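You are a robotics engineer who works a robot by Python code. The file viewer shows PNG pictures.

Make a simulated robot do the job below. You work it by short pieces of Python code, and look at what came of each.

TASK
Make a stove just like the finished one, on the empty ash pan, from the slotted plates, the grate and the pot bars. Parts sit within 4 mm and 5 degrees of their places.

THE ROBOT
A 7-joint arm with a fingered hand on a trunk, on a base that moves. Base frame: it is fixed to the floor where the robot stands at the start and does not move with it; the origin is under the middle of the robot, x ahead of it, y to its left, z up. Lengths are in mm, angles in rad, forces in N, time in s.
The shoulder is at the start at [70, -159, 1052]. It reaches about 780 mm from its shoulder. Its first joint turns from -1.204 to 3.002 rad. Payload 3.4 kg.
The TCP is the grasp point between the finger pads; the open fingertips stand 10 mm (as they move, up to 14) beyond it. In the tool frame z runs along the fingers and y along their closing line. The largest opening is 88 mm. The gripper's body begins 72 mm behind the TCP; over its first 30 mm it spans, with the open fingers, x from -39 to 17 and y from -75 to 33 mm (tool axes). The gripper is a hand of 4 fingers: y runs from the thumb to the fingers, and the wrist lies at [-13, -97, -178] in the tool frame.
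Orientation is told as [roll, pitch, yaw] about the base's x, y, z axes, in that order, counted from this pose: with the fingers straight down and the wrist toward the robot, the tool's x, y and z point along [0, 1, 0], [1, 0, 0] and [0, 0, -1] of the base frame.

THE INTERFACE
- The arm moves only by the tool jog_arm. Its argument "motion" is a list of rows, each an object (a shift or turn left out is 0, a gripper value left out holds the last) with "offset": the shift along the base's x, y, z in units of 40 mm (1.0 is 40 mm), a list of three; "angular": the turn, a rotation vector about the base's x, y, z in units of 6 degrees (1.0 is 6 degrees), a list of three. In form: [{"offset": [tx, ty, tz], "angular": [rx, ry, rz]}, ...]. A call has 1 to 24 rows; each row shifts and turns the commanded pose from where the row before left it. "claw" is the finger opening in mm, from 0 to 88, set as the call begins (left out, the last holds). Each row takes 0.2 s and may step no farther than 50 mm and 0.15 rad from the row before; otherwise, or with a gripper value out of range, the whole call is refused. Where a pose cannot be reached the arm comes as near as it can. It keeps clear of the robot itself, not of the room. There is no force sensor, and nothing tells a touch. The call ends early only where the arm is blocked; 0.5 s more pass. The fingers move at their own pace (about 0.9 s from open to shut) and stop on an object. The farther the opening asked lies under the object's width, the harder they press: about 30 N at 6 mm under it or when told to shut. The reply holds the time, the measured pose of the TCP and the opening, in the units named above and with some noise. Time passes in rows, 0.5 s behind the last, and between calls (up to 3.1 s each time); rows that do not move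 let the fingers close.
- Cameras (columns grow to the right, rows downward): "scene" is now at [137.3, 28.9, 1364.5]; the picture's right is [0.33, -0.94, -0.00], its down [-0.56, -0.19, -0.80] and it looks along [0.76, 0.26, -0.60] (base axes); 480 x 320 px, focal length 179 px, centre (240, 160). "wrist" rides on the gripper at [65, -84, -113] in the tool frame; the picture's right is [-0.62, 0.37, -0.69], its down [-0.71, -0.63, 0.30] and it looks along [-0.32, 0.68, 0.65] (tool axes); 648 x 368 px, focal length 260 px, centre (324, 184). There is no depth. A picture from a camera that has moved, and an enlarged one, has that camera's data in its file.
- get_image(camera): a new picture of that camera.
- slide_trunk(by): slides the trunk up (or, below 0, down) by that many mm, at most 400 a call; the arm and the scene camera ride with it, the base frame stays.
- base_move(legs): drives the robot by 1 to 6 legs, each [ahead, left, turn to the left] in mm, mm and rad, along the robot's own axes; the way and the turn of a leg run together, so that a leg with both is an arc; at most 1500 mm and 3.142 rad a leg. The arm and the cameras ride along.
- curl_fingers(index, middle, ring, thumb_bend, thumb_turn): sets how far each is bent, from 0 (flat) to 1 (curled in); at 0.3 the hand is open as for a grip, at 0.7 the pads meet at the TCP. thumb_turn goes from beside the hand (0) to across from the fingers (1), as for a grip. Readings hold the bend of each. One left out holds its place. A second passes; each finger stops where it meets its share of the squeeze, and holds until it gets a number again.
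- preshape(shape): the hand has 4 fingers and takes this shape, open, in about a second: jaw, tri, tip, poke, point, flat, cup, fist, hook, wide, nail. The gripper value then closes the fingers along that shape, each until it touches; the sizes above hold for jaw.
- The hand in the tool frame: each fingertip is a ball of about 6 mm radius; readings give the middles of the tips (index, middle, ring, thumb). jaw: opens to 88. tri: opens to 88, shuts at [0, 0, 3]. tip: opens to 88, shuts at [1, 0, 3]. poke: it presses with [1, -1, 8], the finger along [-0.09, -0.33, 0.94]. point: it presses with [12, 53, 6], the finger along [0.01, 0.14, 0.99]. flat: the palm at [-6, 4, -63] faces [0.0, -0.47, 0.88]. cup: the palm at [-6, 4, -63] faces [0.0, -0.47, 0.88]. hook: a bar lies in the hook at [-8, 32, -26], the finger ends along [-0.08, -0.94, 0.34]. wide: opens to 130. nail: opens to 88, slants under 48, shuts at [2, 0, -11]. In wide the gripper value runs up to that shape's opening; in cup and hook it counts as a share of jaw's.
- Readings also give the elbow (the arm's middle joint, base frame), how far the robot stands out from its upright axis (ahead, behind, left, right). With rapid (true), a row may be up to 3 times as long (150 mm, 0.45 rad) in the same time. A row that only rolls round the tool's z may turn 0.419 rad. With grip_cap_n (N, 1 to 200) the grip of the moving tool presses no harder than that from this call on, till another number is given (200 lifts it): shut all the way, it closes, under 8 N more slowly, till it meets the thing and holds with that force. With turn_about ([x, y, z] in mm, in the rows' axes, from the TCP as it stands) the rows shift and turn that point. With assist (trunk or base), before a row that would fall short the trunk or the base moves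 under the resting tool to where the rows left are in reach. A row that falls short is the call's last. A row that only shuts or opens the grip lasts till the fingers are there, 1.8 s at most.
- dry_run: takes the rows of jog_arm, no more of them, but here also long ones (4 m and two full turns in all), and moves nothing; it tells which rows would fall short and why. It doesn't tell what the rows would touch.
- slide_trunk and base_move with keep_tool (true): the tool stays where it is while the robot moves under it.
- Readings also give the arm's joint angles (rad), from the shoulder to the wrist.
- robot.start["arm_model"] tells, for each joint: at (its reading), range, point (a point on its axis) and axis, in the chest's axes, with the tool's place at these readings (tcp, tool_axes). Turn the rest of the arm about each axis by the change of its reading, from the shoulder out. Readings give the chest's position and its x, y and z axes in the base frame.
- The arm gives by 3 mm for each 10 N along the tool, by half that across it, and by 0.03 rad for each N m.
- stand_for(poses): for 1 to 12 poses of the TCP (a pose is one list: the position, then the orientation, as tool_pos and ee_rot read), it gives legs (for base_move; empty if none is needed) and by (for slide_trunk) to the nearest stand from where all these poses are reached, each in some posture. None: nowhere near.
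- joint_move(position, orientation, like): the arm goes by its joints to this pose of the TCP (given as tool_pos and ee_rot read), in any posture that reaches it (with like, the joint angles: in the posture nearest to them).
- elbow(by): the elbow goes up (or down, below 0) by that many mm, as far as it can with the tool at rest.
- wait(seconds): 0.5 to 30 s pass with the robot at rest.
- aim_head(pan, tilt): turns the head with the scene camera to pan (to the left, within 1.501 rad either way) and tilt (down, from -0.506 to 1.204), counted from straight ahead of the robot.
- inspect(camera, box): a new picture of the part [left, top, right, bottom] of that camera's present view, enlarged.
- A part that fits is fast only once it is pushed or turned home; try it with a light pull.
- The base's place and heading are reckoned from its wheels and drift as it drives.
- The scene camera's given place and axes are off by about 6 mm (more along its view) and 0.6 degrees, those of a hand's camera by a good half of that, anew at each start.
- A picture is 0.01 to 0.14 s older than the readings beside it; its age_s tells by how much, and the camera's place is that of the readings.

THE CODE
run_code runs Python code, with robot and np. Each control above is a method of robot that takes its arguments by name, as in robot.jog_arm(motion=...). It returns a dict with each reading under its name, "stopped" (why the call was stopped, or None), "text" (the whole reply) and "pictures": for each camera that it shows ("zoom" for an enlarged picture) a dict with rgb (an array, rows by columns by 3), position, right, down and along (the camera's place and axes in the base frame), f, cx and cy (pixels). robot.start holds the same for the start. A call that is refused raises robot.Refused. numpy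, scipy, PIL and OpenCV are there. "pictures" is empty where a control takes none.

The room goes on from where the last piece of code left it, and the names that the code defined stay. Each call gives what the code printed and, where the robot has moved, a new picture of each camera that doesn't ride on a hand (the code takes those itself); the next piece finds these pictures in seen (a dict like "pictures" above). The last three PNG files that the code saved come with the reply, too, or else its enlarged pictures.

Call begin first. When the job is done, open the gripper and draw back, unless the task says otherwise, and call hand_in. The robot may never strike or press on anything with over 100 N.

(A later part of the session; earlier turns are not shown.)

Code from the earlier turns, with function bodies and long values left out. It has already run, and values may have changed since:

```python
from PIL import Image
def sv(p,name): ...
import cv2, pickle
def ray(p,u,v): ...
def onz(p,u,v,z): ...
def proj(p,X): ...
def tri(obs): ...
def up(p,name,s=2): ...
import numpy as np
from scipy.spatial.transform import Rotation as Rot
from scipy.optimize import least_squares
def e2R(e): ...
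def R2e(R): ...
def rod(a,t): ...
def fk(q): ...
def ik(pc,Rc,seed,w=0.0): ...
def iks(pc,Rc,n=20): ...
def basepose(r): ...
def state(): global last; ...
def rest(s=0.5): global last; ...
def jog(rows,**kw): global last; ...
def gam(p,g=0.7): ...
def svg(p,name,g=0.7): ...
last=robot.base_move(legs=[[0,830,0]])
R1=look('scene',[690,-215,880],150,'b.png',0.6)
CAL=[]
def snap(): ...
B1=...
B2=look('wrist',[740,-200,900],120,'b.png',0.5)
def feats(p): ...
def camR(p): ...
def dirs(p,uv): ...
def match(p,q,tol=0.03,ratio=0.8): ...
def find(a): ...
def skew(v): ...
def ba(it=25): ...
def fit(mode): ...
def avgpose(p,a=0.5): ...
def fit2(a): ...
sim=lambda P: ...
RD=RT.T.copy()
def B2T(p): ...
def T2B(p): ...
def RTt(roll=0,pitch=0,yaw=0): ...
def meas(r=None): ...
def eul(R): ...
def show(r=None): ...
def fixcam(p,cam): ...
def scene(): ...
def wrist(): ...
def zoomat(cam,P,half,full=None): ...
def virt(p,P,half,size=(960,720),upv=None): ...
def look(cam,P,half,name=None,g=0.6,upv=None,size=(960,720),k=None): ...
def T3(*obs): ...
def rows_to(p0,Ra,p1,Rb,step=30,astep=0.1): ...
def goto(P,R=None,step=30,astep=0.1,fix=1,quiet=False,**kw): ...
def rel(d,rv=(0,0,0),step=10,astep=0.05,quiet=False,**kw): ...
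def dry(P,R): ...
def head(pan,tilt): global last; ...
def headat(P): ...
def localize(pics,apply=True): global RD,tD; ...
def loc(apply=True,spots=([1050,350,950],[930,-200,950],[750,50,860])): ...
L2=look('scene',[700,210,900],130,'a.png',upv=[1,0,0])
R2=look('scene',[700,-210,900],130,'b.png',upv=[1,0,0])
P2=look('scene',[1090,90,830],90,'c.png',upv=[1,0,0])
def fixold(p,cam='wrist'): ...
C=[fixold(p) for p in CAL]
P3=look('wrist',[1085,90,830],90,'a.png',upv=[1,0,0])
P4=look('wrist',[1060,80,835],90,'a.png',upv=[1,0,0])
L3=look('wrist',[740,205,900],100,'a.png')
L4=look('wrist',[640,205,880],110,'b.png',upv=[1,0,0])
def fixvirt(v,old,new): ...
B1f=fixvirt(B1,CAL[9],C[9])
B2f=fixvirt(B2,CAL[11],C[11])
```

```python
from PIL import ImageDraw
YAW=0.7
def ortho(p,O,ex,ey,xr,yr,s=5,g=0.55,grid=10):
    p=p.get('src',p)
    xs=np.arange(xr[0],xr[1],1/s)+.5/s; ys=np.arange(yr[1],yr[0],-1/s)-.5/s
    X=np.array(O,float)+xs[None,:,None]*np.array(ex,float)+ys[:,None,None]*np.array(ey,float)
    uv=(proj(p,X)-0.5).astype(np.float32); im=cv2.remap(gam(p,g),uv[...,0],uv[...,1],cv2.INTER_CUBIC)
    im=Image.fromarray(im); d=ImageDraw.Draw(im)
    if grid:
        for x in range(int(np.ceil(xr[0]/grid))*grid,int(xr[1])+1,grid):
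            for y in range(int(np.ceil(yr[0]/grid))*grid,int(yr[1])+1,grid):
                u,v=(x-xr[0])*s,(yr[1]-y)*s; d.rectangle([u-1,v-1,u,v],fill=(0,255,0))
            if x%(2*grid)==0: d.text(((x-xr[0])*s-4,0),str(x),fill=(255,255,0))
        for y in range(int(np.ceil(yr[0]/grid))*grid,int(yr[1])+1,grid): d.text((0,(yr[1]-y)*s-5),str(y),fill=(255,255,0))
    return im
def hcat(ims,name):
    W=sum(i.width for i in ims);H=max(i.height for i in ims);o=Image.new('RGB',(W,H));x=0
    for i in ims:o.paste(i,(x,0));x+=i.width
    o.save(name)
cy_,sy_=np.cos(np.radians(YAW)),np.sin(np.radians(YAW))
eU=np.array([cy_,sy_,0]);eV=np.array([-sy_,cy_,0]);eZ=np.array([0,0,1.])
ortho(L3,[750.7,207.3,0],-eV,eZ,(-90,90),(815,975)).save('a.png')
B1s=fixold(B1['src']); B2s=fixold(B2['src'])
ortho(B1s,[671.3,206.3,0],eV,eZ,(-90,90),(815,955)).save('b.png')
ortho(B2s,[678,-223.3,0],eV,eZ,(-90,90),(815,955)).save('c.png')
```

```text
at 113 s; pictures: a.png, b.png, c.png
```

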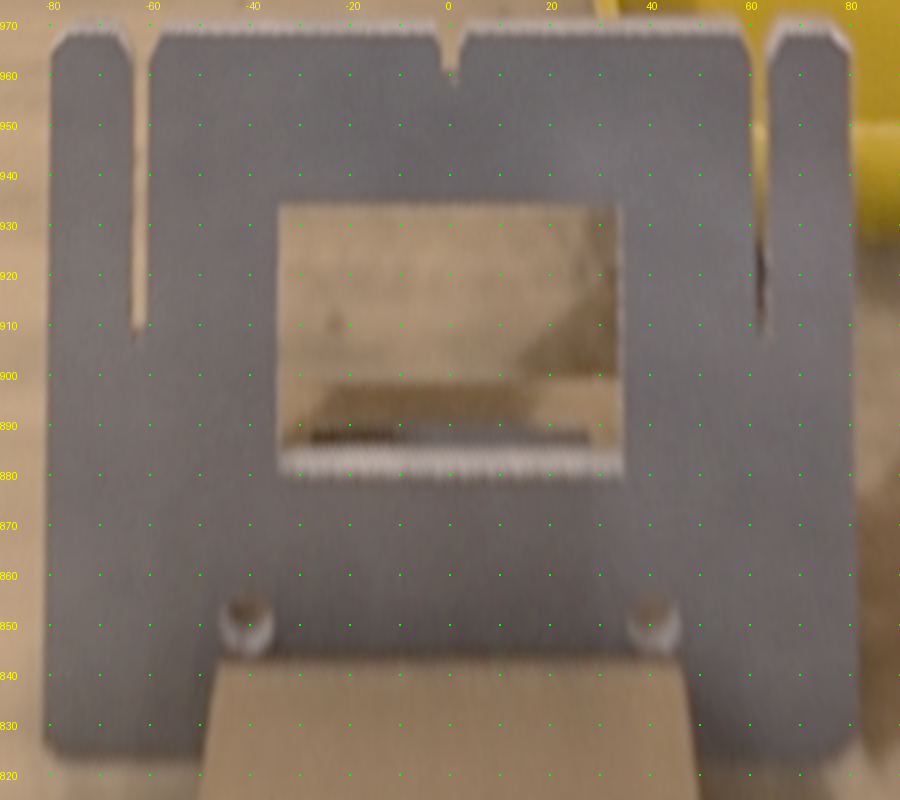

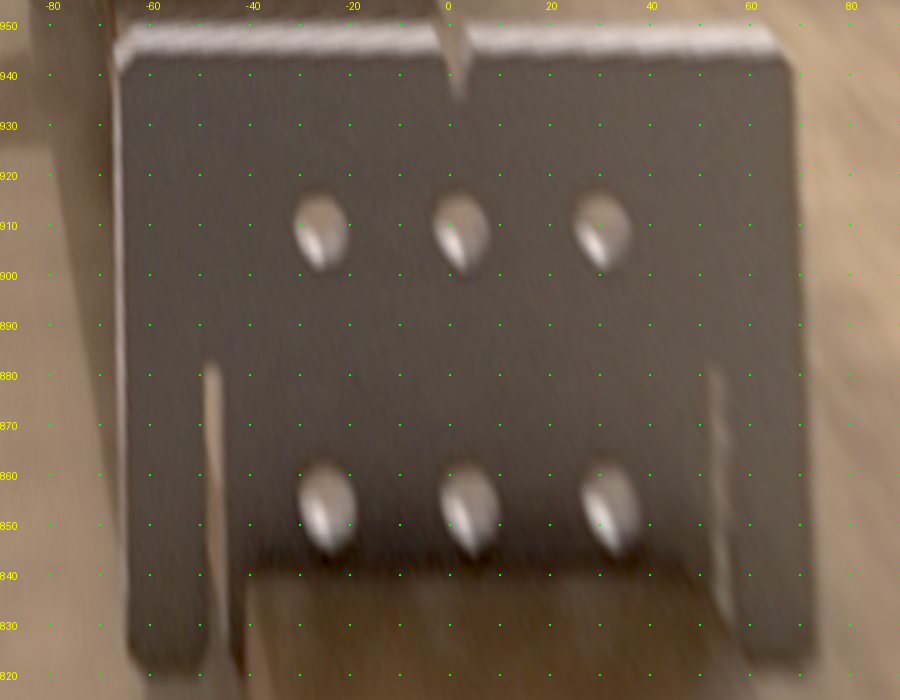

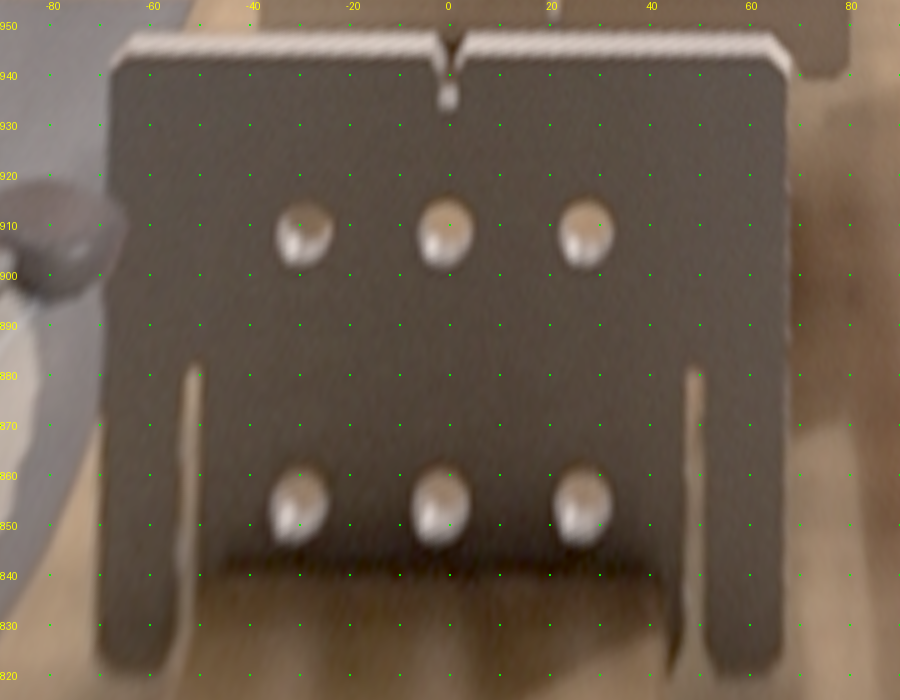

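```python
goto([780,100,1150],RTt(0,0,20),fix=0,quiet=True)
goto([760,100,1160],RTt(0,0,100),fix=0,quiet=True)
for e in [(0,0,170),(0,0,160),(0,10,160),(0,10,150)]:
    t=dry([700,130,1130],RTt(*e)); print(e,t)
    if t.startswith('every'): 
        goto([700,130,1130],RTt(*e),fix=0); break
Wb=wrist(); up(Wb,'a.png',2)
```

```text
(0, 0, 170) every row is in reach
stop: None T [ 698.5  129.8 1130.9] rpy [ -0.23  -0.11 169.95] gap 87.7 q [ 1.73  0.33  1.68  1.52 -0.77 -1.81 -1.62] elb [ 669. -135. 1256.] base [327.  86.] 0.3 cz 1210.2
at 121 s; pictures: scene, a.png
```

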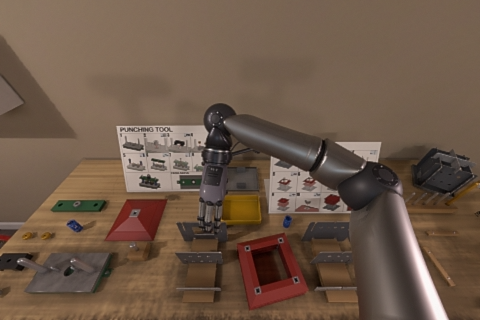

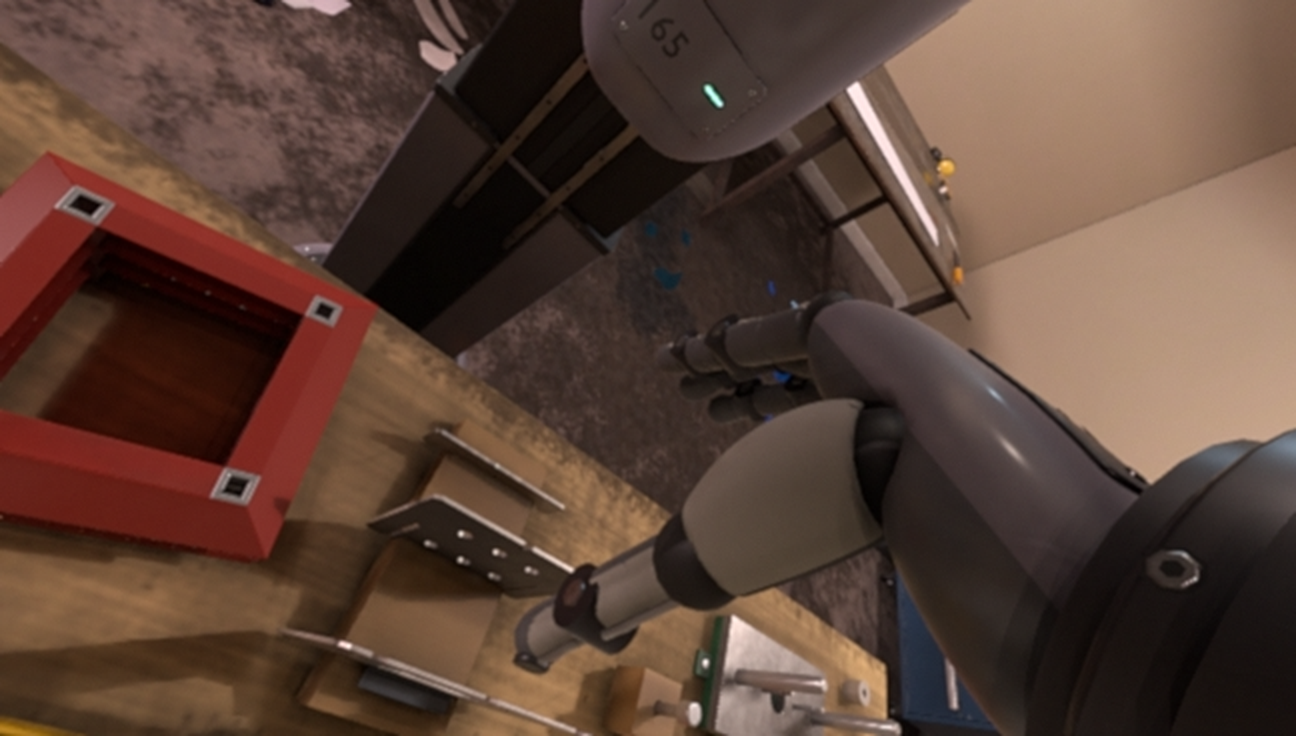

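```python
goto([700,20,1060],RTt(0,0,150),fix=0)
Wc=wrist(); up(Wc,'a.png',2)
```

```text
stop: None T [ 697.7   19.  1059. ] rpy [  0.23   0.46 150.06] gap 87.7 q [ 1.62  0.8   1.59  1.83 -0.88 -1.62 -1.55] elb [ 613. -254. 1224.] base [327.  86.] 0.3 cz 1212.2
at 122 s; pictures: scene, a.png
```

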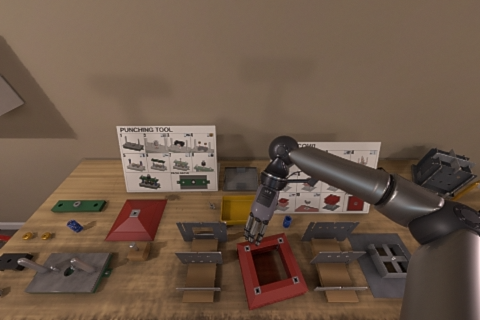

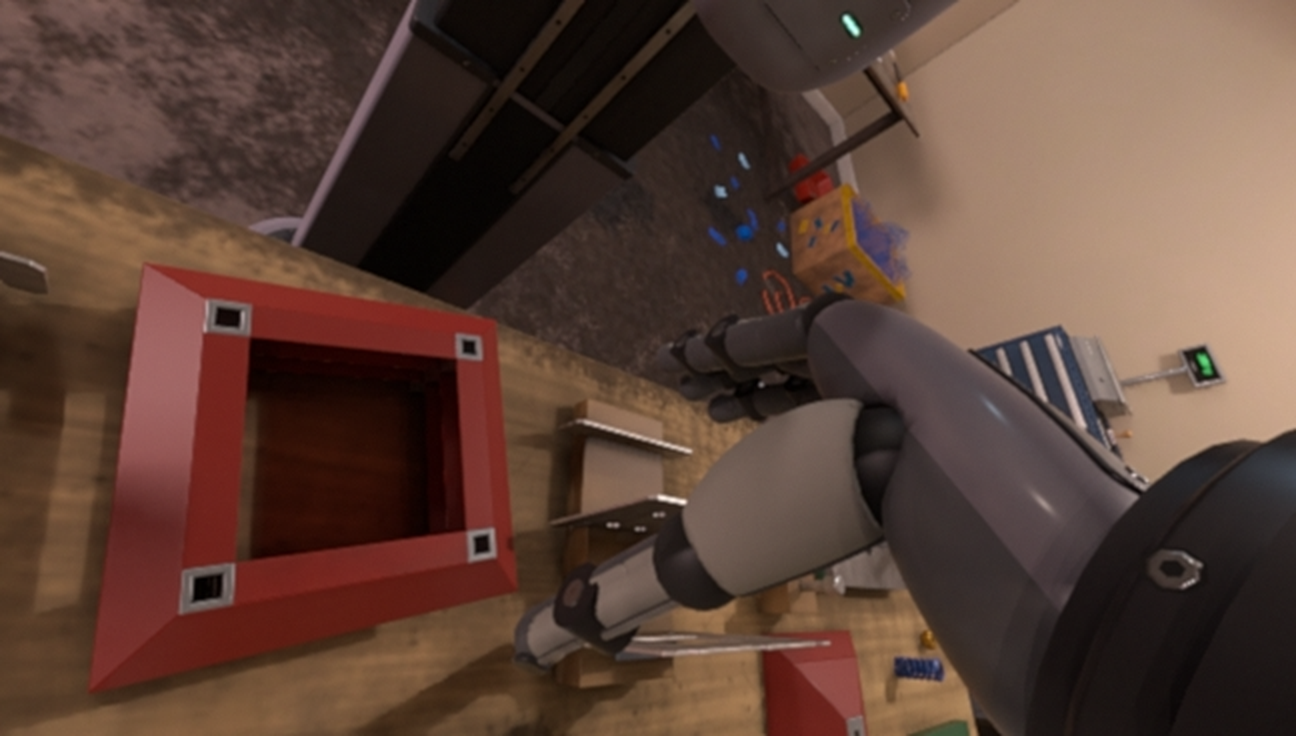

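```python
print('led',T3((Wb,713/2,96/2),(Wc,851/2,25/2)))
print('col R',T3((Wb,437/2,91/2),(Wc,412/2,24/2)))
print('col L',T3((Wb,607/2,253/2),(Wc,630/2,178/2)))
print('rail',T3((Wb,458/2,204/2),(Wc,455/2,157/2)))
print('chest bottom',T3((Wb,645/2,140/2),(Wc,745/2,75/2)))
def chestpose(base,hd,cz=1212):
    Rz=Rot.from_euler('z',hd,degrees=True).as_matrix(); return np.array([base[0],base[1],cz]),Rz
def testik(base,hd,P,R,cz=1212,seed=None):
    c,Rz=chestpose(base,hd,cz); seed=np.array(seed if seed is not None else [1.85,0.9,1.5,1.5,-1.5,-1.3,0.0])
    q,e=ik(Rz.T@(np.array(P)-c),Rz.T@R,seed,0.05); pts=fk(q)[2]@Rz.T+c
    print(base,hd,P,'err %.1f'%e,q.round(2),'elb',pts[3].round(),'wr',pts[5].round())
for b,h in [((330,-350),20),((330,-350),0),((330,-250),0),((300,-250),20)]:
    testik(b,h,[758,-223,948],RTt(0,0,180),seed=[1.7,0.6,1.6,1.6,-0.8,-1.7,-1.8]); testik(b,h,[758,-223,1120],RTt(0,0,180),seed=[1.7,0.6,1.6,1.6,-0.8,-1.7,-1.8]); testik(b,h,[758,-223,1120],RTt(0,0,0))
for b,h in [((430,130),0),((420,80),20),((440,80),0)]:
    testik(b,h,[1108,80,948],RTt(0,0,0)); testik(b,h,[1008,80,1000],RTt(0,0,0));  testik(b,h,[1058,141,948],RTt(0,0,90)); testik(b,h,[1058,18,948],RTt(0,0,-90),seed=[1.85,0.9,1.5,1.5,-1.5,-1.3,1.5]); testik(b,h,[1058,18,1030],RTt(0,0,-90),seed=[1.85,0.9,1.5,1.5,-1.5,-1.3,1.5])
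```

```text
led (array([ 452.8,  111.5, 1121.3]), [array([ 0.2, -0.4]), array([-0.2,  0.4])])
col R (array([246.1, -40.1, 801.6]), [array([ 0.3, -0.7]), array([-0.1,  0.9])])
col L (array([265.1, 216.1, 819.4]), [array([-0.2,  0.4]), array([ 0.2, -0.4])])
rail (array([265.1,  51.2, 703.4]), [array([-0.2,  0.4]), array([ 0.1, -0.5])])
chest bottom (array([ 426.3,  110.4, 1054.8]), [array([ 0.2, -0.4]), array([-0.2,  0.5])])
(330, -350) 20 [758, -223, 948] err 0.0 [ 1.48  0.43  1.42  1.29 -1.   -1.62 -1.97] elb [ 729. -469. 1185.] wr [ 855. -211. 1126.]
(330, -350) 20 [758, -223, 1120] err 0.0 [ 1.75  0.44  1.56  1.29 -0.8  -1.88 -1.79] elb [ 726. -472. 1261.] wr [ 855. -211. 1298.]
(330, -350) 20 [758, -223, 1120] err 0.0 [ 1.92  0.61  1.51  2.12 -1.87 -1.71  1.8 ] elb [ 713. -525. 1296.] wr [ 661. -236. 1298.]
(330, -350) 0 [758, -223, 948] err 0.0 [ 1.46 -0.18  1.4   0.78 -1.01 -1.76 -2.17] elb [ 668. -431. 1178.] wr [ 855. -211. 1126.]
(330, -350) 0 [758, -223, 1120] err 0.0 [ 1.78 -0.17  1.52  0.78 -0.8  -2.   -2.03] elb [ 665. -432. 1267.] wr [ 855. -211. 1298.]
(330, -350) 0 [758, -223, 1120] err 0.0 [ 1.92  0.18  1.54  1.86 -1.87 -1.58  1.69] elb [ 663. -529. 1308.] wr [ 661. -236. 1298.]
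(330, -250) 0 [758, -223, 948] err 0.0 [ 1.49  0.21  1.4   1.2  -1.04 -1.73 -2.15] elb [ 678. -437. 1185.] wr [ 855. -211. 1126.]
(330, -250) 0 [758, -223, 1120] err 0.0 [ 1.76  0.22  1.57  1.21 -0.83 -1.99 -1.99] elb [ 674. -440. 1264.] wr [ 855. -211. 1298.]
(330, -250) 0 [758, -223, 1120] err 0.0 [ 1.89  0.55  1.56  2.14 -1.9  -1.57  1.6 ] elb [ 640. -529. 1293.] wr [ 661. -236. 1298.]
(300, -250) 20 [758, -223, 948] err 0.0 [ 1.49  0.7   1.41  1.41 -1.04 -1.68 -2.11] elb [ 691. -445. 1190.] wr [ 855. -211. 1126.]
(300, -250) 20 [758, -223, 1120] err 0.0 [ 1.76  0.71  1.56  1.41 -0.84 -1.98 -1.92] elb [ 687. -448. 1256.] wr [ 855. -211. 1298.]
(300, -250) 20 [758, -223, 1120] err 0.0 [ 1.9   1.01  1.54  2.28 -1.92 -1.66  1.57] elb [ 649. -528. 1268.] wr [ 661. -236. 1298.]
(430, 130) 0 [1108, 80, 948] err 0.0 [ 1.49  0.33  1.4   1.02 -2.04 -0.9   0.91] elb [ 772.  -92. 1185.] wr [1011.   67. 1126.]
(430, 130) 0 [1008, 80, 1000] err 0.0 [ 1.55  0.64  1.49  1.68 -2.2  -1.19  1.19] elb [ 742. -171. 1205.] wr [ 911.   67. 1178.]
(430, 130) 0 [1058, 141, 948] err 5.0 [ 1.39 -0.03  1.88  0.2  -1.26 -1.33 -1.47] elb [ 775.    7. 1170.] wr [1063.   43. 1126.]
(430, 130) 0 [1058, 18, 948] err 0.0 [ 1.5  -0.05  1.16  0.44 -1.8  -1.65  2.07] elb [ 776.   12. 1183.] wr [1045.  115. 1126.]
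(430, 130) 0 [1058, 18, 1030] err 0.0 [ 1.68  0.02  1.19  0.58 -1.75 -1.78  2.07] elb [ 779.   -7. 1231.] wr [1045.  115. 1208.]
(420, 80) 20 [1108, 80, 948] err 0.0 [ 1.48  0.77  1.42  1.28 -2.16 -0.99  1.11] elb [ 805. -132. 1189.] wr [1011.   67. 1126.]
(420, 80) 20 [1008, 80, 1000] err 0.0 [ 1.57  1.    1.46  1.85 -2.23 -1.26  1.33] elb [ 778. -193. 1210.] wr [ 911.   67. 1178.]
(420, 80) 20 [1058, 141, 948] err 0.0 [ 1.33  0.61  1.75  0.84 -1.16 -1.16 -1.15] elb [ 812.  -90. 1159.] wr [1071.   44. 1126.]
(420, 80) 20 [1058, 18, 948] err 0.0 [ 1.59  0.48  1.15  0.92 -1.76 -1.72  2.35] elb [ 820.  -55. 1207.] wr [1045.  115. 1126.]
(420, 80) 20 [1058, 18, 1030] err 0.0 [ 1.75  0.52  1.17  0.99 -1.73 -1.85  2.31] elb [ 817.  -66. 1248.] wr [1045.  115. 1208.]
(440, 80) 0 [1108, 80, 948] err 0.0 [ 1.49  0.23  1.39  1.   -2.08 -0.95  1.01] elb [ 787. -113. 1185.] wr [1011.   67. 1126.]
(440, 80) 0 [1008, 80, 1000] err 0.0 [ 1.55  0.5   1.49  1.66 -2.22 -1.25  1.29] elb [ 768. -188. 1205.] wr [ 911.   67. 1178.]
(440, 80) 0 [1058, 141, 948] err 4.0 [ 1.4  -0.11  1.77  0.2  -1.18 -1.27 -1.4 ] elb [ 781.  -19. 1170.] wr [1065.   43. 1126.]
(440, 80) 0 [1058, 18, 948] err 0.8 [ 1.48 -0.27  0.83  0.2  -1.46 -1.64  2.04] elb [ 771.   16. 1170.] wr [1044.  114. 1126.]
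(440, 80) 0 [1058, 18, 1030] err 0.0 [ 1.65 -0.12  1.2   0.47 -1.74 -1.81  2.09] elb [ 784.  -18. 1225.] wr [1045.  115. 1208.]
at 122 s; pictures: none, as the robot has not moved
```

```python
goto([760,60,1150],RTt(0,-35,90)@np.eye(3) if False else Rot.from_euler('y',0,degrees=True).as_matrix()@RTt(0,0,90),fix=0)
goto([740,60,1200],Rot.from_euler('y',25,degrees=True).as_matrix()@RTt(0,0,90),fix=0)
def claw(g,n=1,**kw):
    global last
    last=robot.jog_arm(motion=[dict(offset=[0,0,0])]*n,claw=g,**kw); return last
ims=[]
for g in (40,3):
    r=claw(g); print(r['finger_gap'],r['fingertips'],r['bend'])
    p,R=meas(); z=zoomat('scene',p-40*R[:,2],110)
    ims.append(ortho(z,p,R[:,1],-R[:,2],(-90,70),(-20,140),s=4))
hcat(ims,'a.png'); up(wrist(),'b.png',2)
```

```text
stop: None T [ 762.6   60.6 1151.1] rpy [ 0.    0.06 90.36] gap 87.7 q [ 1.85  0.85  1.59  1.82 -0.97 -1.21 -0.61] elb [ 599. -264. 1273.] base [327.  86.] 0.3 cz 1212.6
stop: None T [ 740.7   59.8 1199.4] rpy [25.04 -0.23 90.13] gap 87.7 q [ 1.87  0.71  1.6   1.53 -0.63 -1.51 -0.51] elb [ 619. -234. 1283.] base [327.  86.] 0.3 cz 1212.6
38.6 [[4.8, 26.3, 3.2], [-9.1, 24.8, 3.2], [-22.7, 27.5, 0.1], [0.2, -25.6, 2.4]] [0.52, 0.52, 0.51, 0.52, 1.0]
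2.5 [[4.6, 7.6, 2.6], [-8.9, 7.9, 3.9], [-22.8, 7.1, 0.0], [0.0, -8.3, 3.1]] [0.69, 0.68, 0.68, 0.69, 1.0]
at 130 s; pictures: scene, a.png, b.png
```

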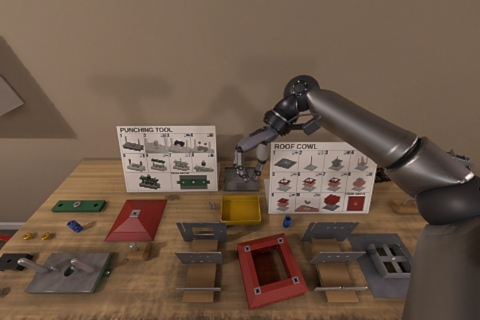

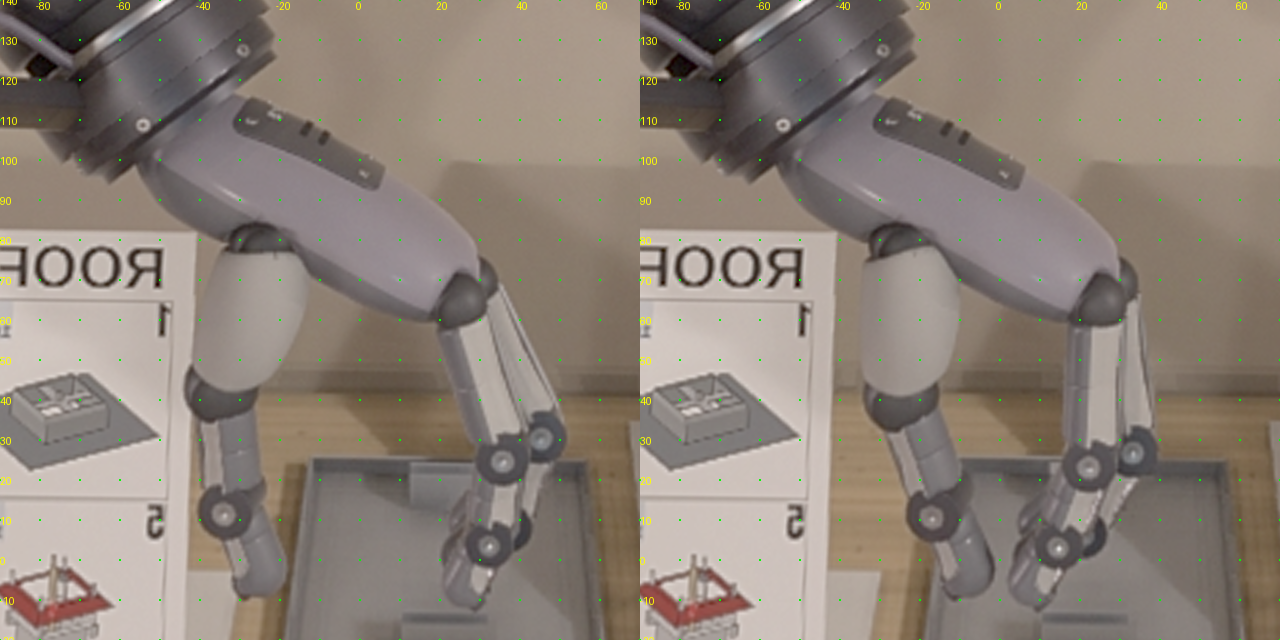

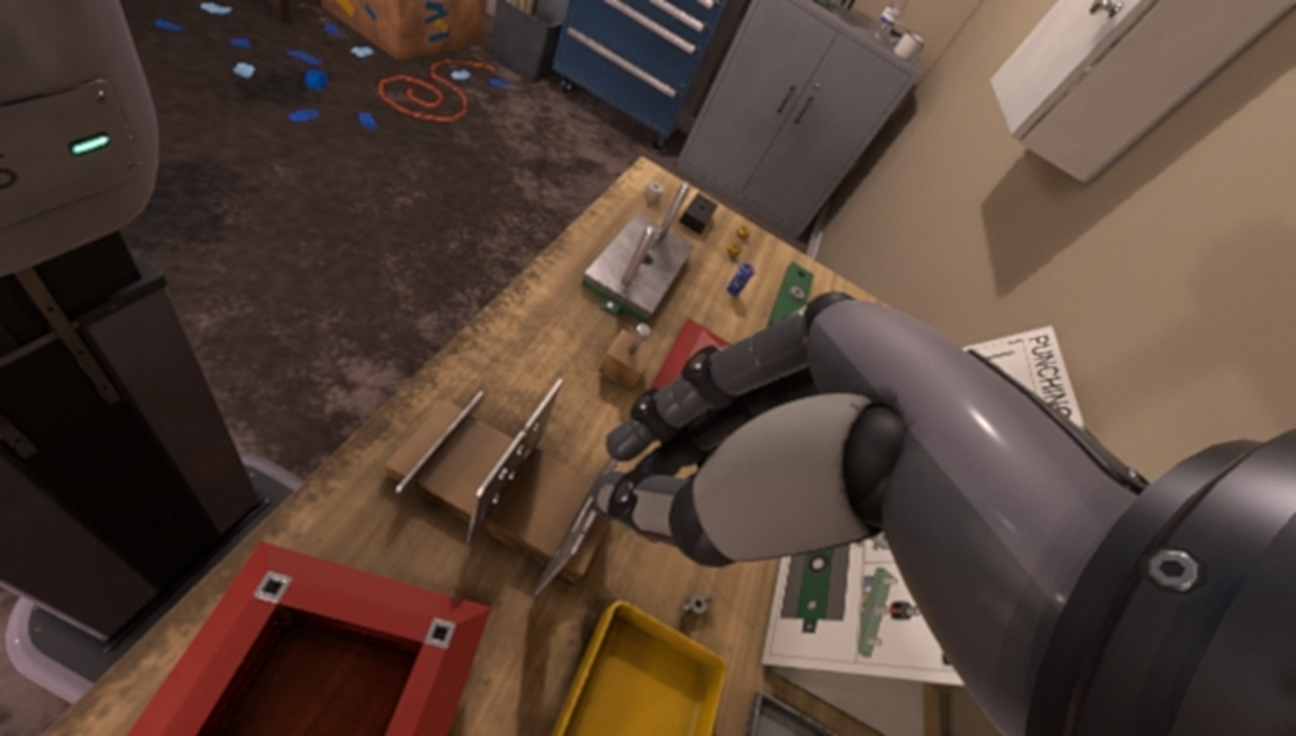

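```python
from scipy.ndimage import map_coordinates, gaussian_filter
THK=2.6
def mirror(h): return h+[(-x,z) for x,z in h[::-1]]
def circ(x,z,r,n=10): return [(x+r*np.cos(-a),z+r*np.sin(-a)) for a in np.arange(n)*2*np.pi/n]
# outlines: x along the plate, z up, origin in the middle of the top edge; outer loops counter-clockwise, holes clockwise
def big():
    H=143.
    return mirror([(76,-H),(80,-H+4),(80,-4),(76,0),(65.5,0),(63.4,-5),(63.4,-60),(59.6,-60),(59.6,-5),(57.5,0),(4,0),(1.9,-5),(1.9,-10)])
def side():
    H=120.
    return mirror([(46,-H),(48.1,-H+5),(48.1,-H+60),(51.9,-H+60),(51.9,-H+5),(54,-H),(64,-H),(68,-H+4),(68,-4),(64,0),(4,0),(1.9,-5),(1.9,-10)])
MOD=dict(door=[big(),[(-34.3,-33.5),(34.3,-33.5),(34.3,-87),(-34.3,-87)]],back=[big()],side=[side()])
# plate frame: columns ex (along), ey (normal), ez (up)
def PR(yaw=0,lean=0,roll=0):
    # yaw 0: plate runs along V, normal along U; lean>0: top toward +normal
    return Rot.from_euler('z',yaw,degrees=True).as_matrix()@Rot.from_euler('y',lean,degrees=True).as_matrix()@Rot.from_euler('x',roll,degrees=True).as_matrix()
# local coordinates: (n, along, up)
def samples(name,pose,cam,ds=2.0,zmin=-999,zmax=999):
    o,R=pose; c=R.T@(cam['position']-o); s=np.sign(c[0]); P=[];Tn=[]
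    for lp in MOD[name]:
        lp=np.array(lp,float)
        for a,b in zip(lp,np.roll(lp,-1,0)):
            L=np.linalg.norm(b-a)
            if L<6: continue
            t=(b-a)/L; nrm=np.array([t[1],-t[0]]); k=np.arange(1.5,L-1.4,ds)
            q=a+k[:,None]*t; q=q[(q[:,1]>=zmin)&(q[:,1]<=zmax)]
            if not len(q): continue
            vis=nrm@(c[1:]-(a+b)/2)>0
            P.append(np.c_[np.full(len(q),(-s if vis else s)*THK/2),q]); Tn.append(np.tile([0,*t],(len(q),1)))
    return np.vstack(P),np.vstack(Tn)
def draw(v,items,name=None,g=0.6,segs=()):
    im=gam(v,g).copy()
    for nm,(o,R),col in items:
        for sgn in (-1,1):
            for lp in MOD[nm]:
                X=o+np.c_[np.full(len(lp),sgn*THK/2),np.array(lp)]@R.T
                cv2.polylines(im,[((proj(v,X)-.5)*16).round().astype(np.int32)],True,col,1,cv2.LINE_AA,4)
    for X,col in segs: cv2.polylines(im,[((proj(v,np.array(X,float))-.5)*16).round().astype(np.int32)],False,col,1,cv2.LINE_AA,4)
    im=Image.fromarray(im)
    if name: im.save(name)
    return im
def fitplate(name,pose,cams,rng=(5,3,2,1.2,0.8,0.6),zmin=-999,zmax=999,prior=(5,5,5,0.1,0.1,0.1),quiet=False):
    o,R=np.array(pose[0],float),pose[1].copy(); o0,R0_=o.copy(),R.copy(); cams=[c.get('src',c) for c in cams]
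    ims=[np.stack([gaussian_filter(gam(c,0.6)[...,k].astype(float),0.7) for k in range(3)],-1) for c in cams]
    for rg in rng:
        obs=[]
        for c,im in zip(cams,ims):
            P,Tn=samples(name,(o,R),c,zmin=zmin,zmax=zmax); X=o+P@R.T; uv=proj(c,X); t=proj(c,X+Tn@R.T)-uv; t/=np.linalg.norm(t,axis=1)[:,None]; n=np.c_[t[:,1],-t[:,0]]
            sc=c['f']/((X-c['position'])@c['along']); H,W=im.shape[:2]
            ok=(uv[:,0]>4)&(uv[:,0]<W-4)&(uv[:,1]>4)&(uv[:,1]<H-4); m=max(1.5,rg*np.median(sc)); ks=np.arange(-m,m+.01,0.25)
            def prof(off):
                Q=uv[:,None,:]+n[:,None,:]*(ks[None,:,None]+off)-.5
                return np.mean([np.stack([map_coordinates(im[...,k],[Q[...,1]+t[:,None,1]*a,Q[...,0]+t[:,None,0]*a],order=1,mode='nearest') for k in range(3)],-1) for a in (-1.5,0,1.5)],0)
            d=prof(.6)-prof(-.6); dc=d-d.mean(-1,keepdims=True); G=np.sqrt(0.15*(d**2).sum(-1)+3*(dc**2).sum(-1))
            j=(G*np.exp(-.5*(ks/m)**2)).argmax(1); gm=G[np.arange(len(j)),j]; ok&=(gm>1.5)&(j>0)&(j<len(ks)-1)
            obs.append((c,P[ok],n[ok],uv[ok]+n[ok]*ks[j[ok]][:,None],sc[ok],np.minimum(gm[ok]/6,1)))
        def f(x,pr=True):
            Rn=R@Rot.from_rotvec(x[3:]).as_matrix(); on=o+x[:3]
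            r=[w*((proj(c,on+P@Rn.T)-q)*n).sum(1)/sc for c,P,n,q,sc,w in obs]
            if pr: r.append(0.3*np.r_[R0_.T@(on-o0),Rot.from_matrix(R0_.T@Rn).as_rotvec()]/np.array(prior))
            return np.concatenate(r)
        x=least_squares(f,np.zeros(6),loss='cauchy',f_scale=max(0.25,rg/4),x_scale=[1,1,1,.01,.01,.01]).x
        res=f(x,False); R=R@Rot.from_rotvec(x[3:]).as_matrix(); o=o+x[:3]
    if not quiet: print(name,'top',o.round(1),'yaw,lean,roll',Rot.from_matrix(R).as_euler('ZYX',degrees=True).round(2),'n',[len(a[1]) for a in obs],'med',np.median(np.abs(res)).round(2))
    return o,R
pd_=fitplate('door',(np.array([752,207.3,968]),PR(0.7)),[L3,L2,B1s],zmin=-120)
pb_=fitplate('back',(np.array([758,-223,967.5]),PR(0.7)),[R2,B2s,fixold(R1['src'],'scene')],zmin=-120)
ps1=fitplate('side',(np.array([670,206.4,944]),PR(0.7)),[L3,L2,B1s],zmin=-100)
ps2=fitplate('side',(np.array([676.3,-223.2,943.5]),PR(0.7)),[R2,B2s],zmin=-100)
draw(L3,[('door',pd_,(0,255,0)),('side',ps1,(255,0,0))],'a.png')
draw(B2f,[('back',pb_,(0,255,0)),('side',ps2,(255,0,0))],'b.png')
ortho(B2s,pb_[0]+pb_[1][:,0]*1.3,pb_[1][:,1],pb_[1][:,2],(-90,90),(-150,10)).save('c.png')
```

```text
door top [752.2 208.  967.8] yaw,lean,roll [ 1.19  0.12 -0.08] n [391, 402, 387] med 0.26
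back top [ 758.1 -222.9  964.8] yaw,lean,roll [1.56 1.52 0.1 ] n [281, 255, 280] med 0.19
side top [670.7 207.  941.4] yaw,lean,roll [ 0.99 -2.13  0.05] n [188, 231, 231] med 0.24
side top [ 676.  -224.   943.4] yaw,lean,roll [ 0.67 -2.38 -0.08] n [231, 233] med 0.01
at 130 s; pictures: a.png, b.png, c.png
```

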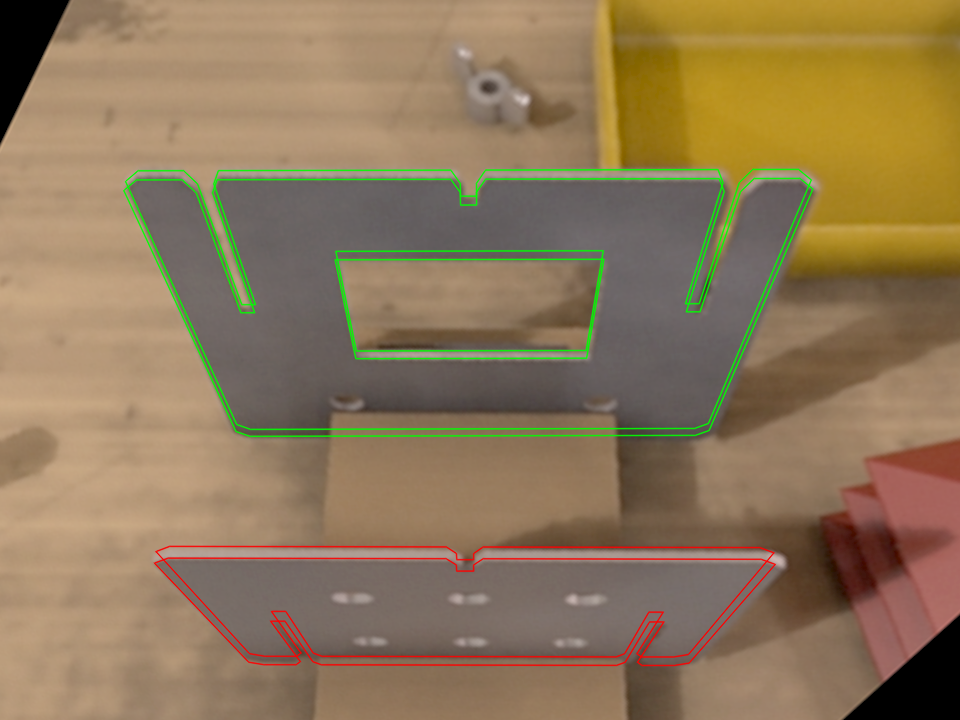

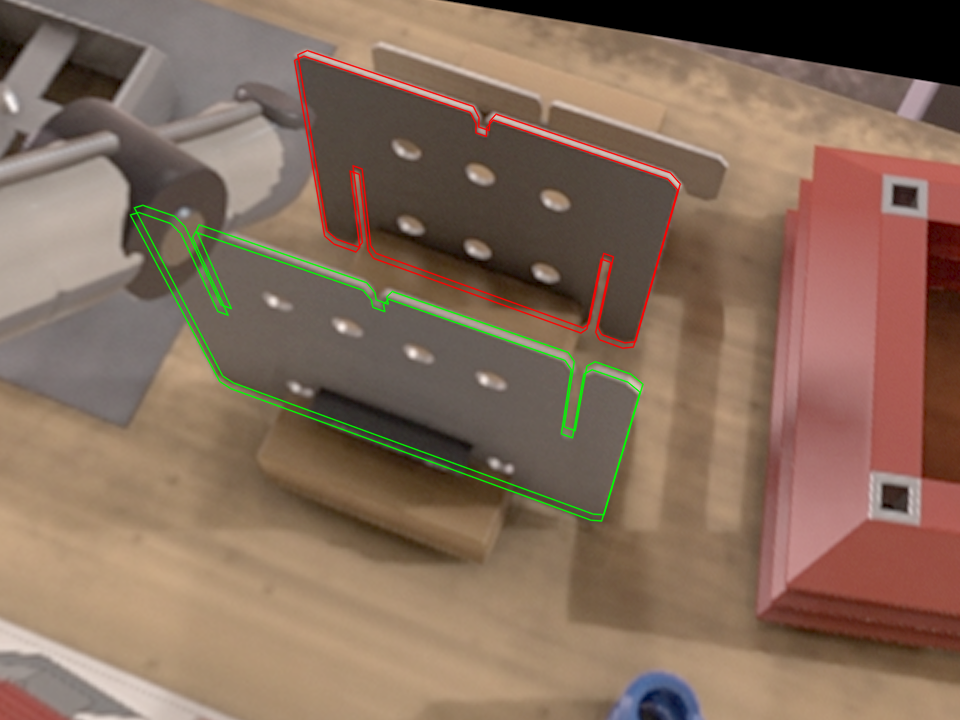

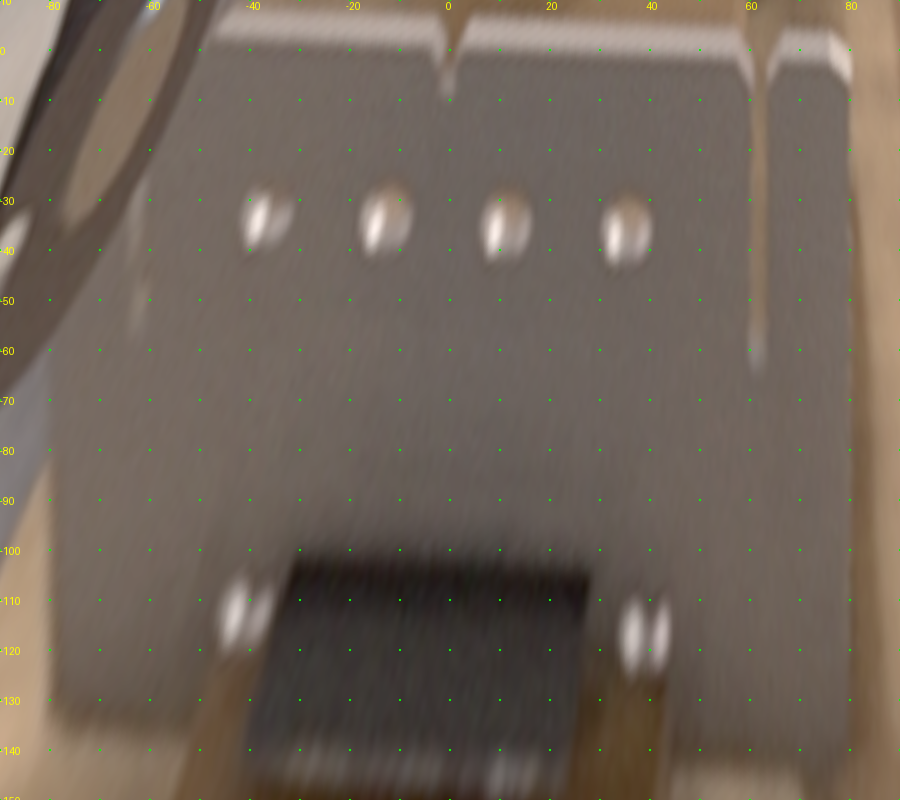

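```python
def basepose():
    x,y,h=last['robot x, y, heading']; return B2T([x,y,0])[:2],h+np.arctan2(RD[1,0],RD[0,0])
def drive(U,V,hd,turn_first=True,**kw):
    global last
    for it in range(2):
        p,h=basepose(); d=np.array([U,V])-p; dh=np.radians(hd)-h
        if it and np.linalg.norm(d)<15 and abs(dh)<0.04: break
        hh=h+dh if turn_first else h
        tr=[float(d@[np.cos(hh),np.sin(hh)]),float(d@[-np.sin(hh),np.cos(hh)]),0]
        legs=[l for l in ([[0,0,float(dh)],tr] if turn_first else [tr,[0,0,float(dh)]]) if abs(l[2])>0.02 or np.hypot(l[0],l[1])>8]
        if not legs: break
        last=robot.base_move(legs=legs,**kw)
        if last['stopped']: print('STOPPED',last['stopped']); break
    show()
claw(40)
goto([740,-20,1150],RTt(0,0,150),fix=0)
drive(330,-330,15,turn_first=False)
headat([800,-150,900]); loc()
up(scene(),'a.png')
```

```text
stop: None T [ 740.3  -19.7 1151.9] rpy [  0.11  -0.11 149.83] gap 38.7 q [ 1.8   0.77  1.62  1.56 -0.74 -1.87 -1.62] elb [ 611. -245. 1264.] base [327.  86.] 0.3 cz 1212.5
stop: None T [ 754.9 -330.6 1151.3] rpy [  0.06  -0.11 164.51] gap 38.7 q [ 1.8   0.77  1.62  1.56 -0.74 -1.88 -1.62] elb [ 693. -578. 1264.] base [ 330. -330.] 15.1 cz 1210.7
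localize: dyaw 0.14 deg, d -1.5 -0.8; inliers 840 of 1035, med 0.30
at 140 s; pictures: scene, a.png
```

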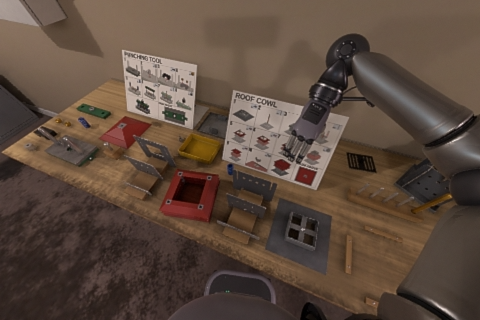

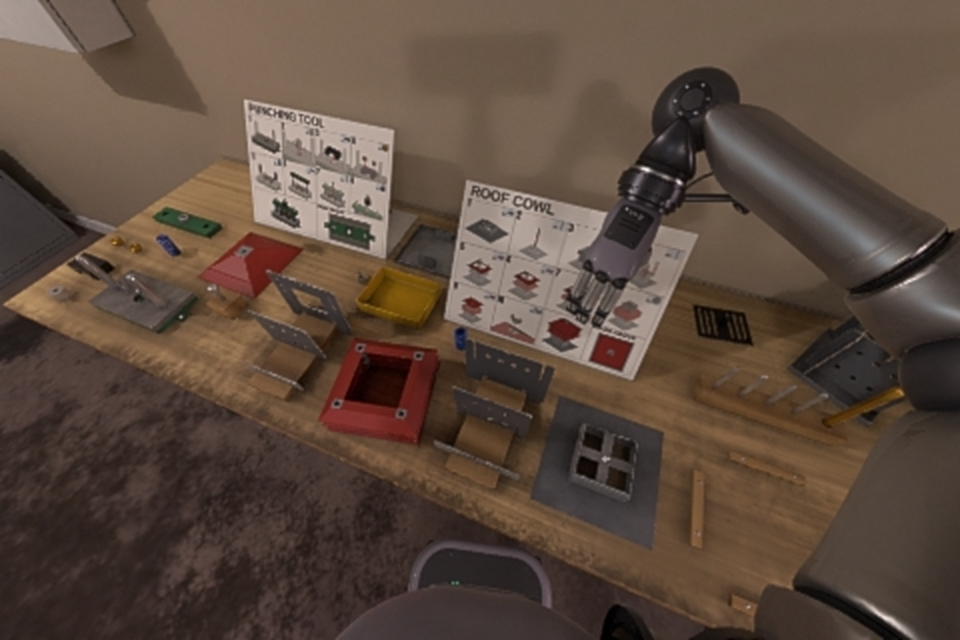

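```python
Rg=RTt(0,0,180.8)
print(dry([758,-223,1010],Rg))
goto([758,-223,1100],Rg,fix=0); goto([758,-223,1000],Rg)
a=look('wrist',[758,-223,910],100); b=look('scene',[758,-223,910],110)
pb_=fitplate('back',(np.array([758,-223,967.]),PR(0.7)),[a,b],zmin=-120)
draw(a,[('back',pb_,(0,255,0))],'a.png'); draw(b,[('back',pb_,(0,255,0))],'b.png')
```

```text
every row is in reach
stop: None T [ 755.9 -224.5 1100.1] rpy [   0.     -0.17 -179.19] gap 38.7 q [ 1.78  0.36  1.46  1.28 -0.77 -1.83 -1.89] elb [ 714. -464. 1266.] base [ 330. -333.] 15.3 cz 1213.8
stop: None T [ 756.3 -222.7  999.5] rpy [   0.     -0.06 -179.19] gap 38.7 q [ 1.64  0.35  1.35  1.29 -0.86 -1.66 -2.  ] elb [ 718. -467. 1223.] base [ 330. -333.] 15.3 cz 1213.8
back top [ 756.  -222.5  968.5] yaw,lean,roll [ 0.3   1.09 -0.09] n [273, 273] med 0.19
at 143 s; pictures: scene, a.png, b.png
```

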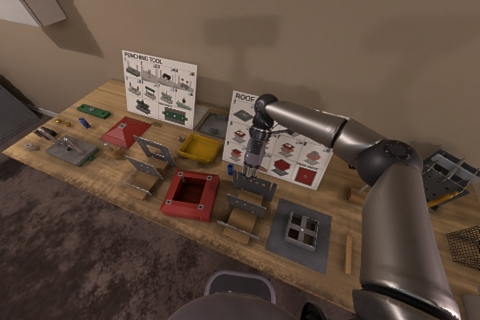

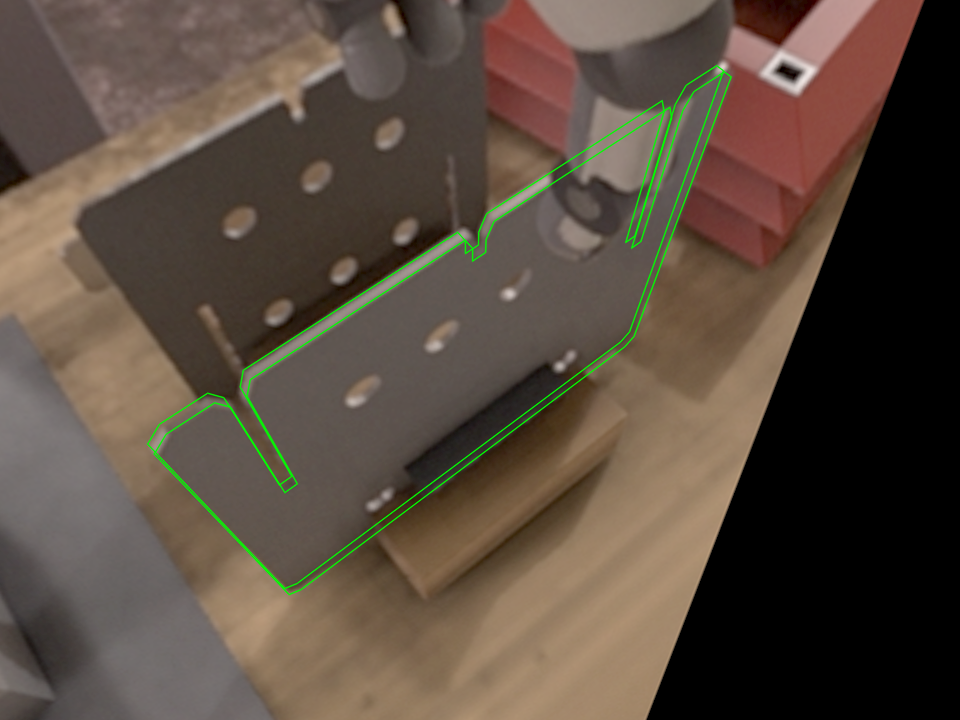

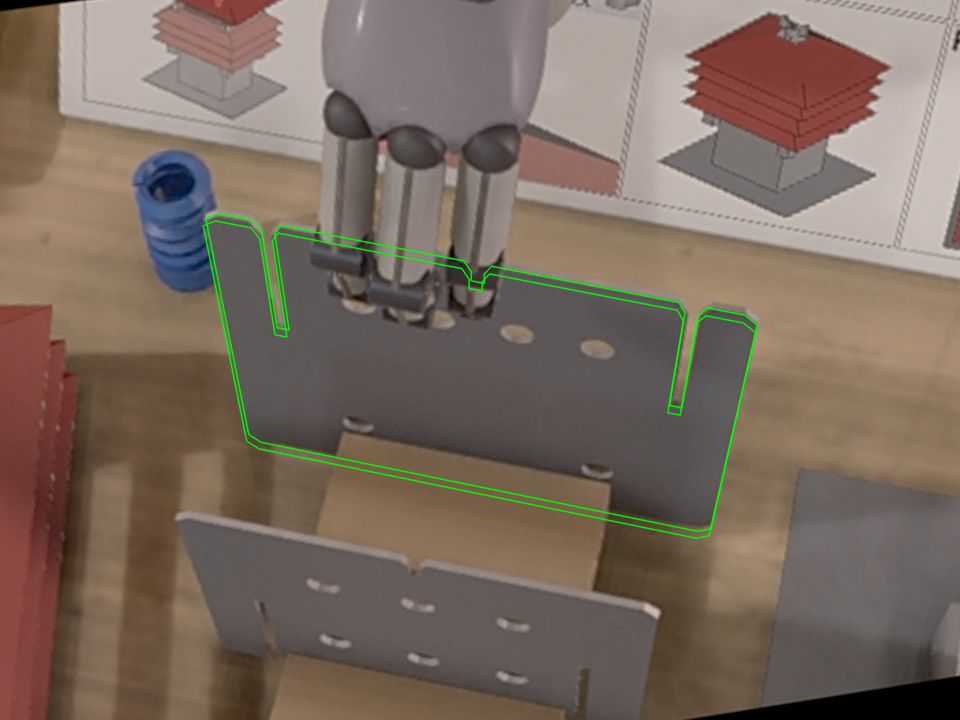

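```python
goto([756.3,-222.6,951],Rg,step=12)
r=claw(14); r=claw(0,3); print(r['finger_gap'],r['fingertips'],r['bend']); show()
a=look('wrist',[757,-223,910],100); b=look('scene',[757,-223,910],110)
pb_=fitplate('back',pb_,[a,b],zmin=-120)
hcat([draw(a,[('back',pb_,(0,255,0))]),draw(b,[('back',pb_,(0,255,0))])],'a.png')
```

```text
stop: None T [ 756.  -222.5  950.8] rpy [  -0.17    0.29 -179.25] gap 38.7 q [ 1.56  0.34  1.31  1.27 -0.92 -1.59 -2.04] elb [ 719. -461. 1203.] base [ 330. -333.] 15.3 cz 1211.9
5.8 [[3.8, 6.5, 2.0], [-9.3, 6.1, 2.0], [-22.6, 5.8, 0.0], [0.6, -3.2, -0.1]] [0.71, 0.7, 0.7, 0.69, 1.0]
stop: None T [ 755.9 -222.8  950.7] rpy [  -0.23    0.23 -178.96] gap 5.8 q [ 1.56  0.34  1.31  1.27 -0.92 -1.59 -2.04] elb [ 719. -461. 1203.] base [ 330. -333.] 15.3 cz 1211.9
back top [ 753.6 -221.9  968.9] yaw,lean,roll [-0.55 -0.26 -0.49] n [198, 279] med 0.19
at 147 s; pictures: scene, a.png
```

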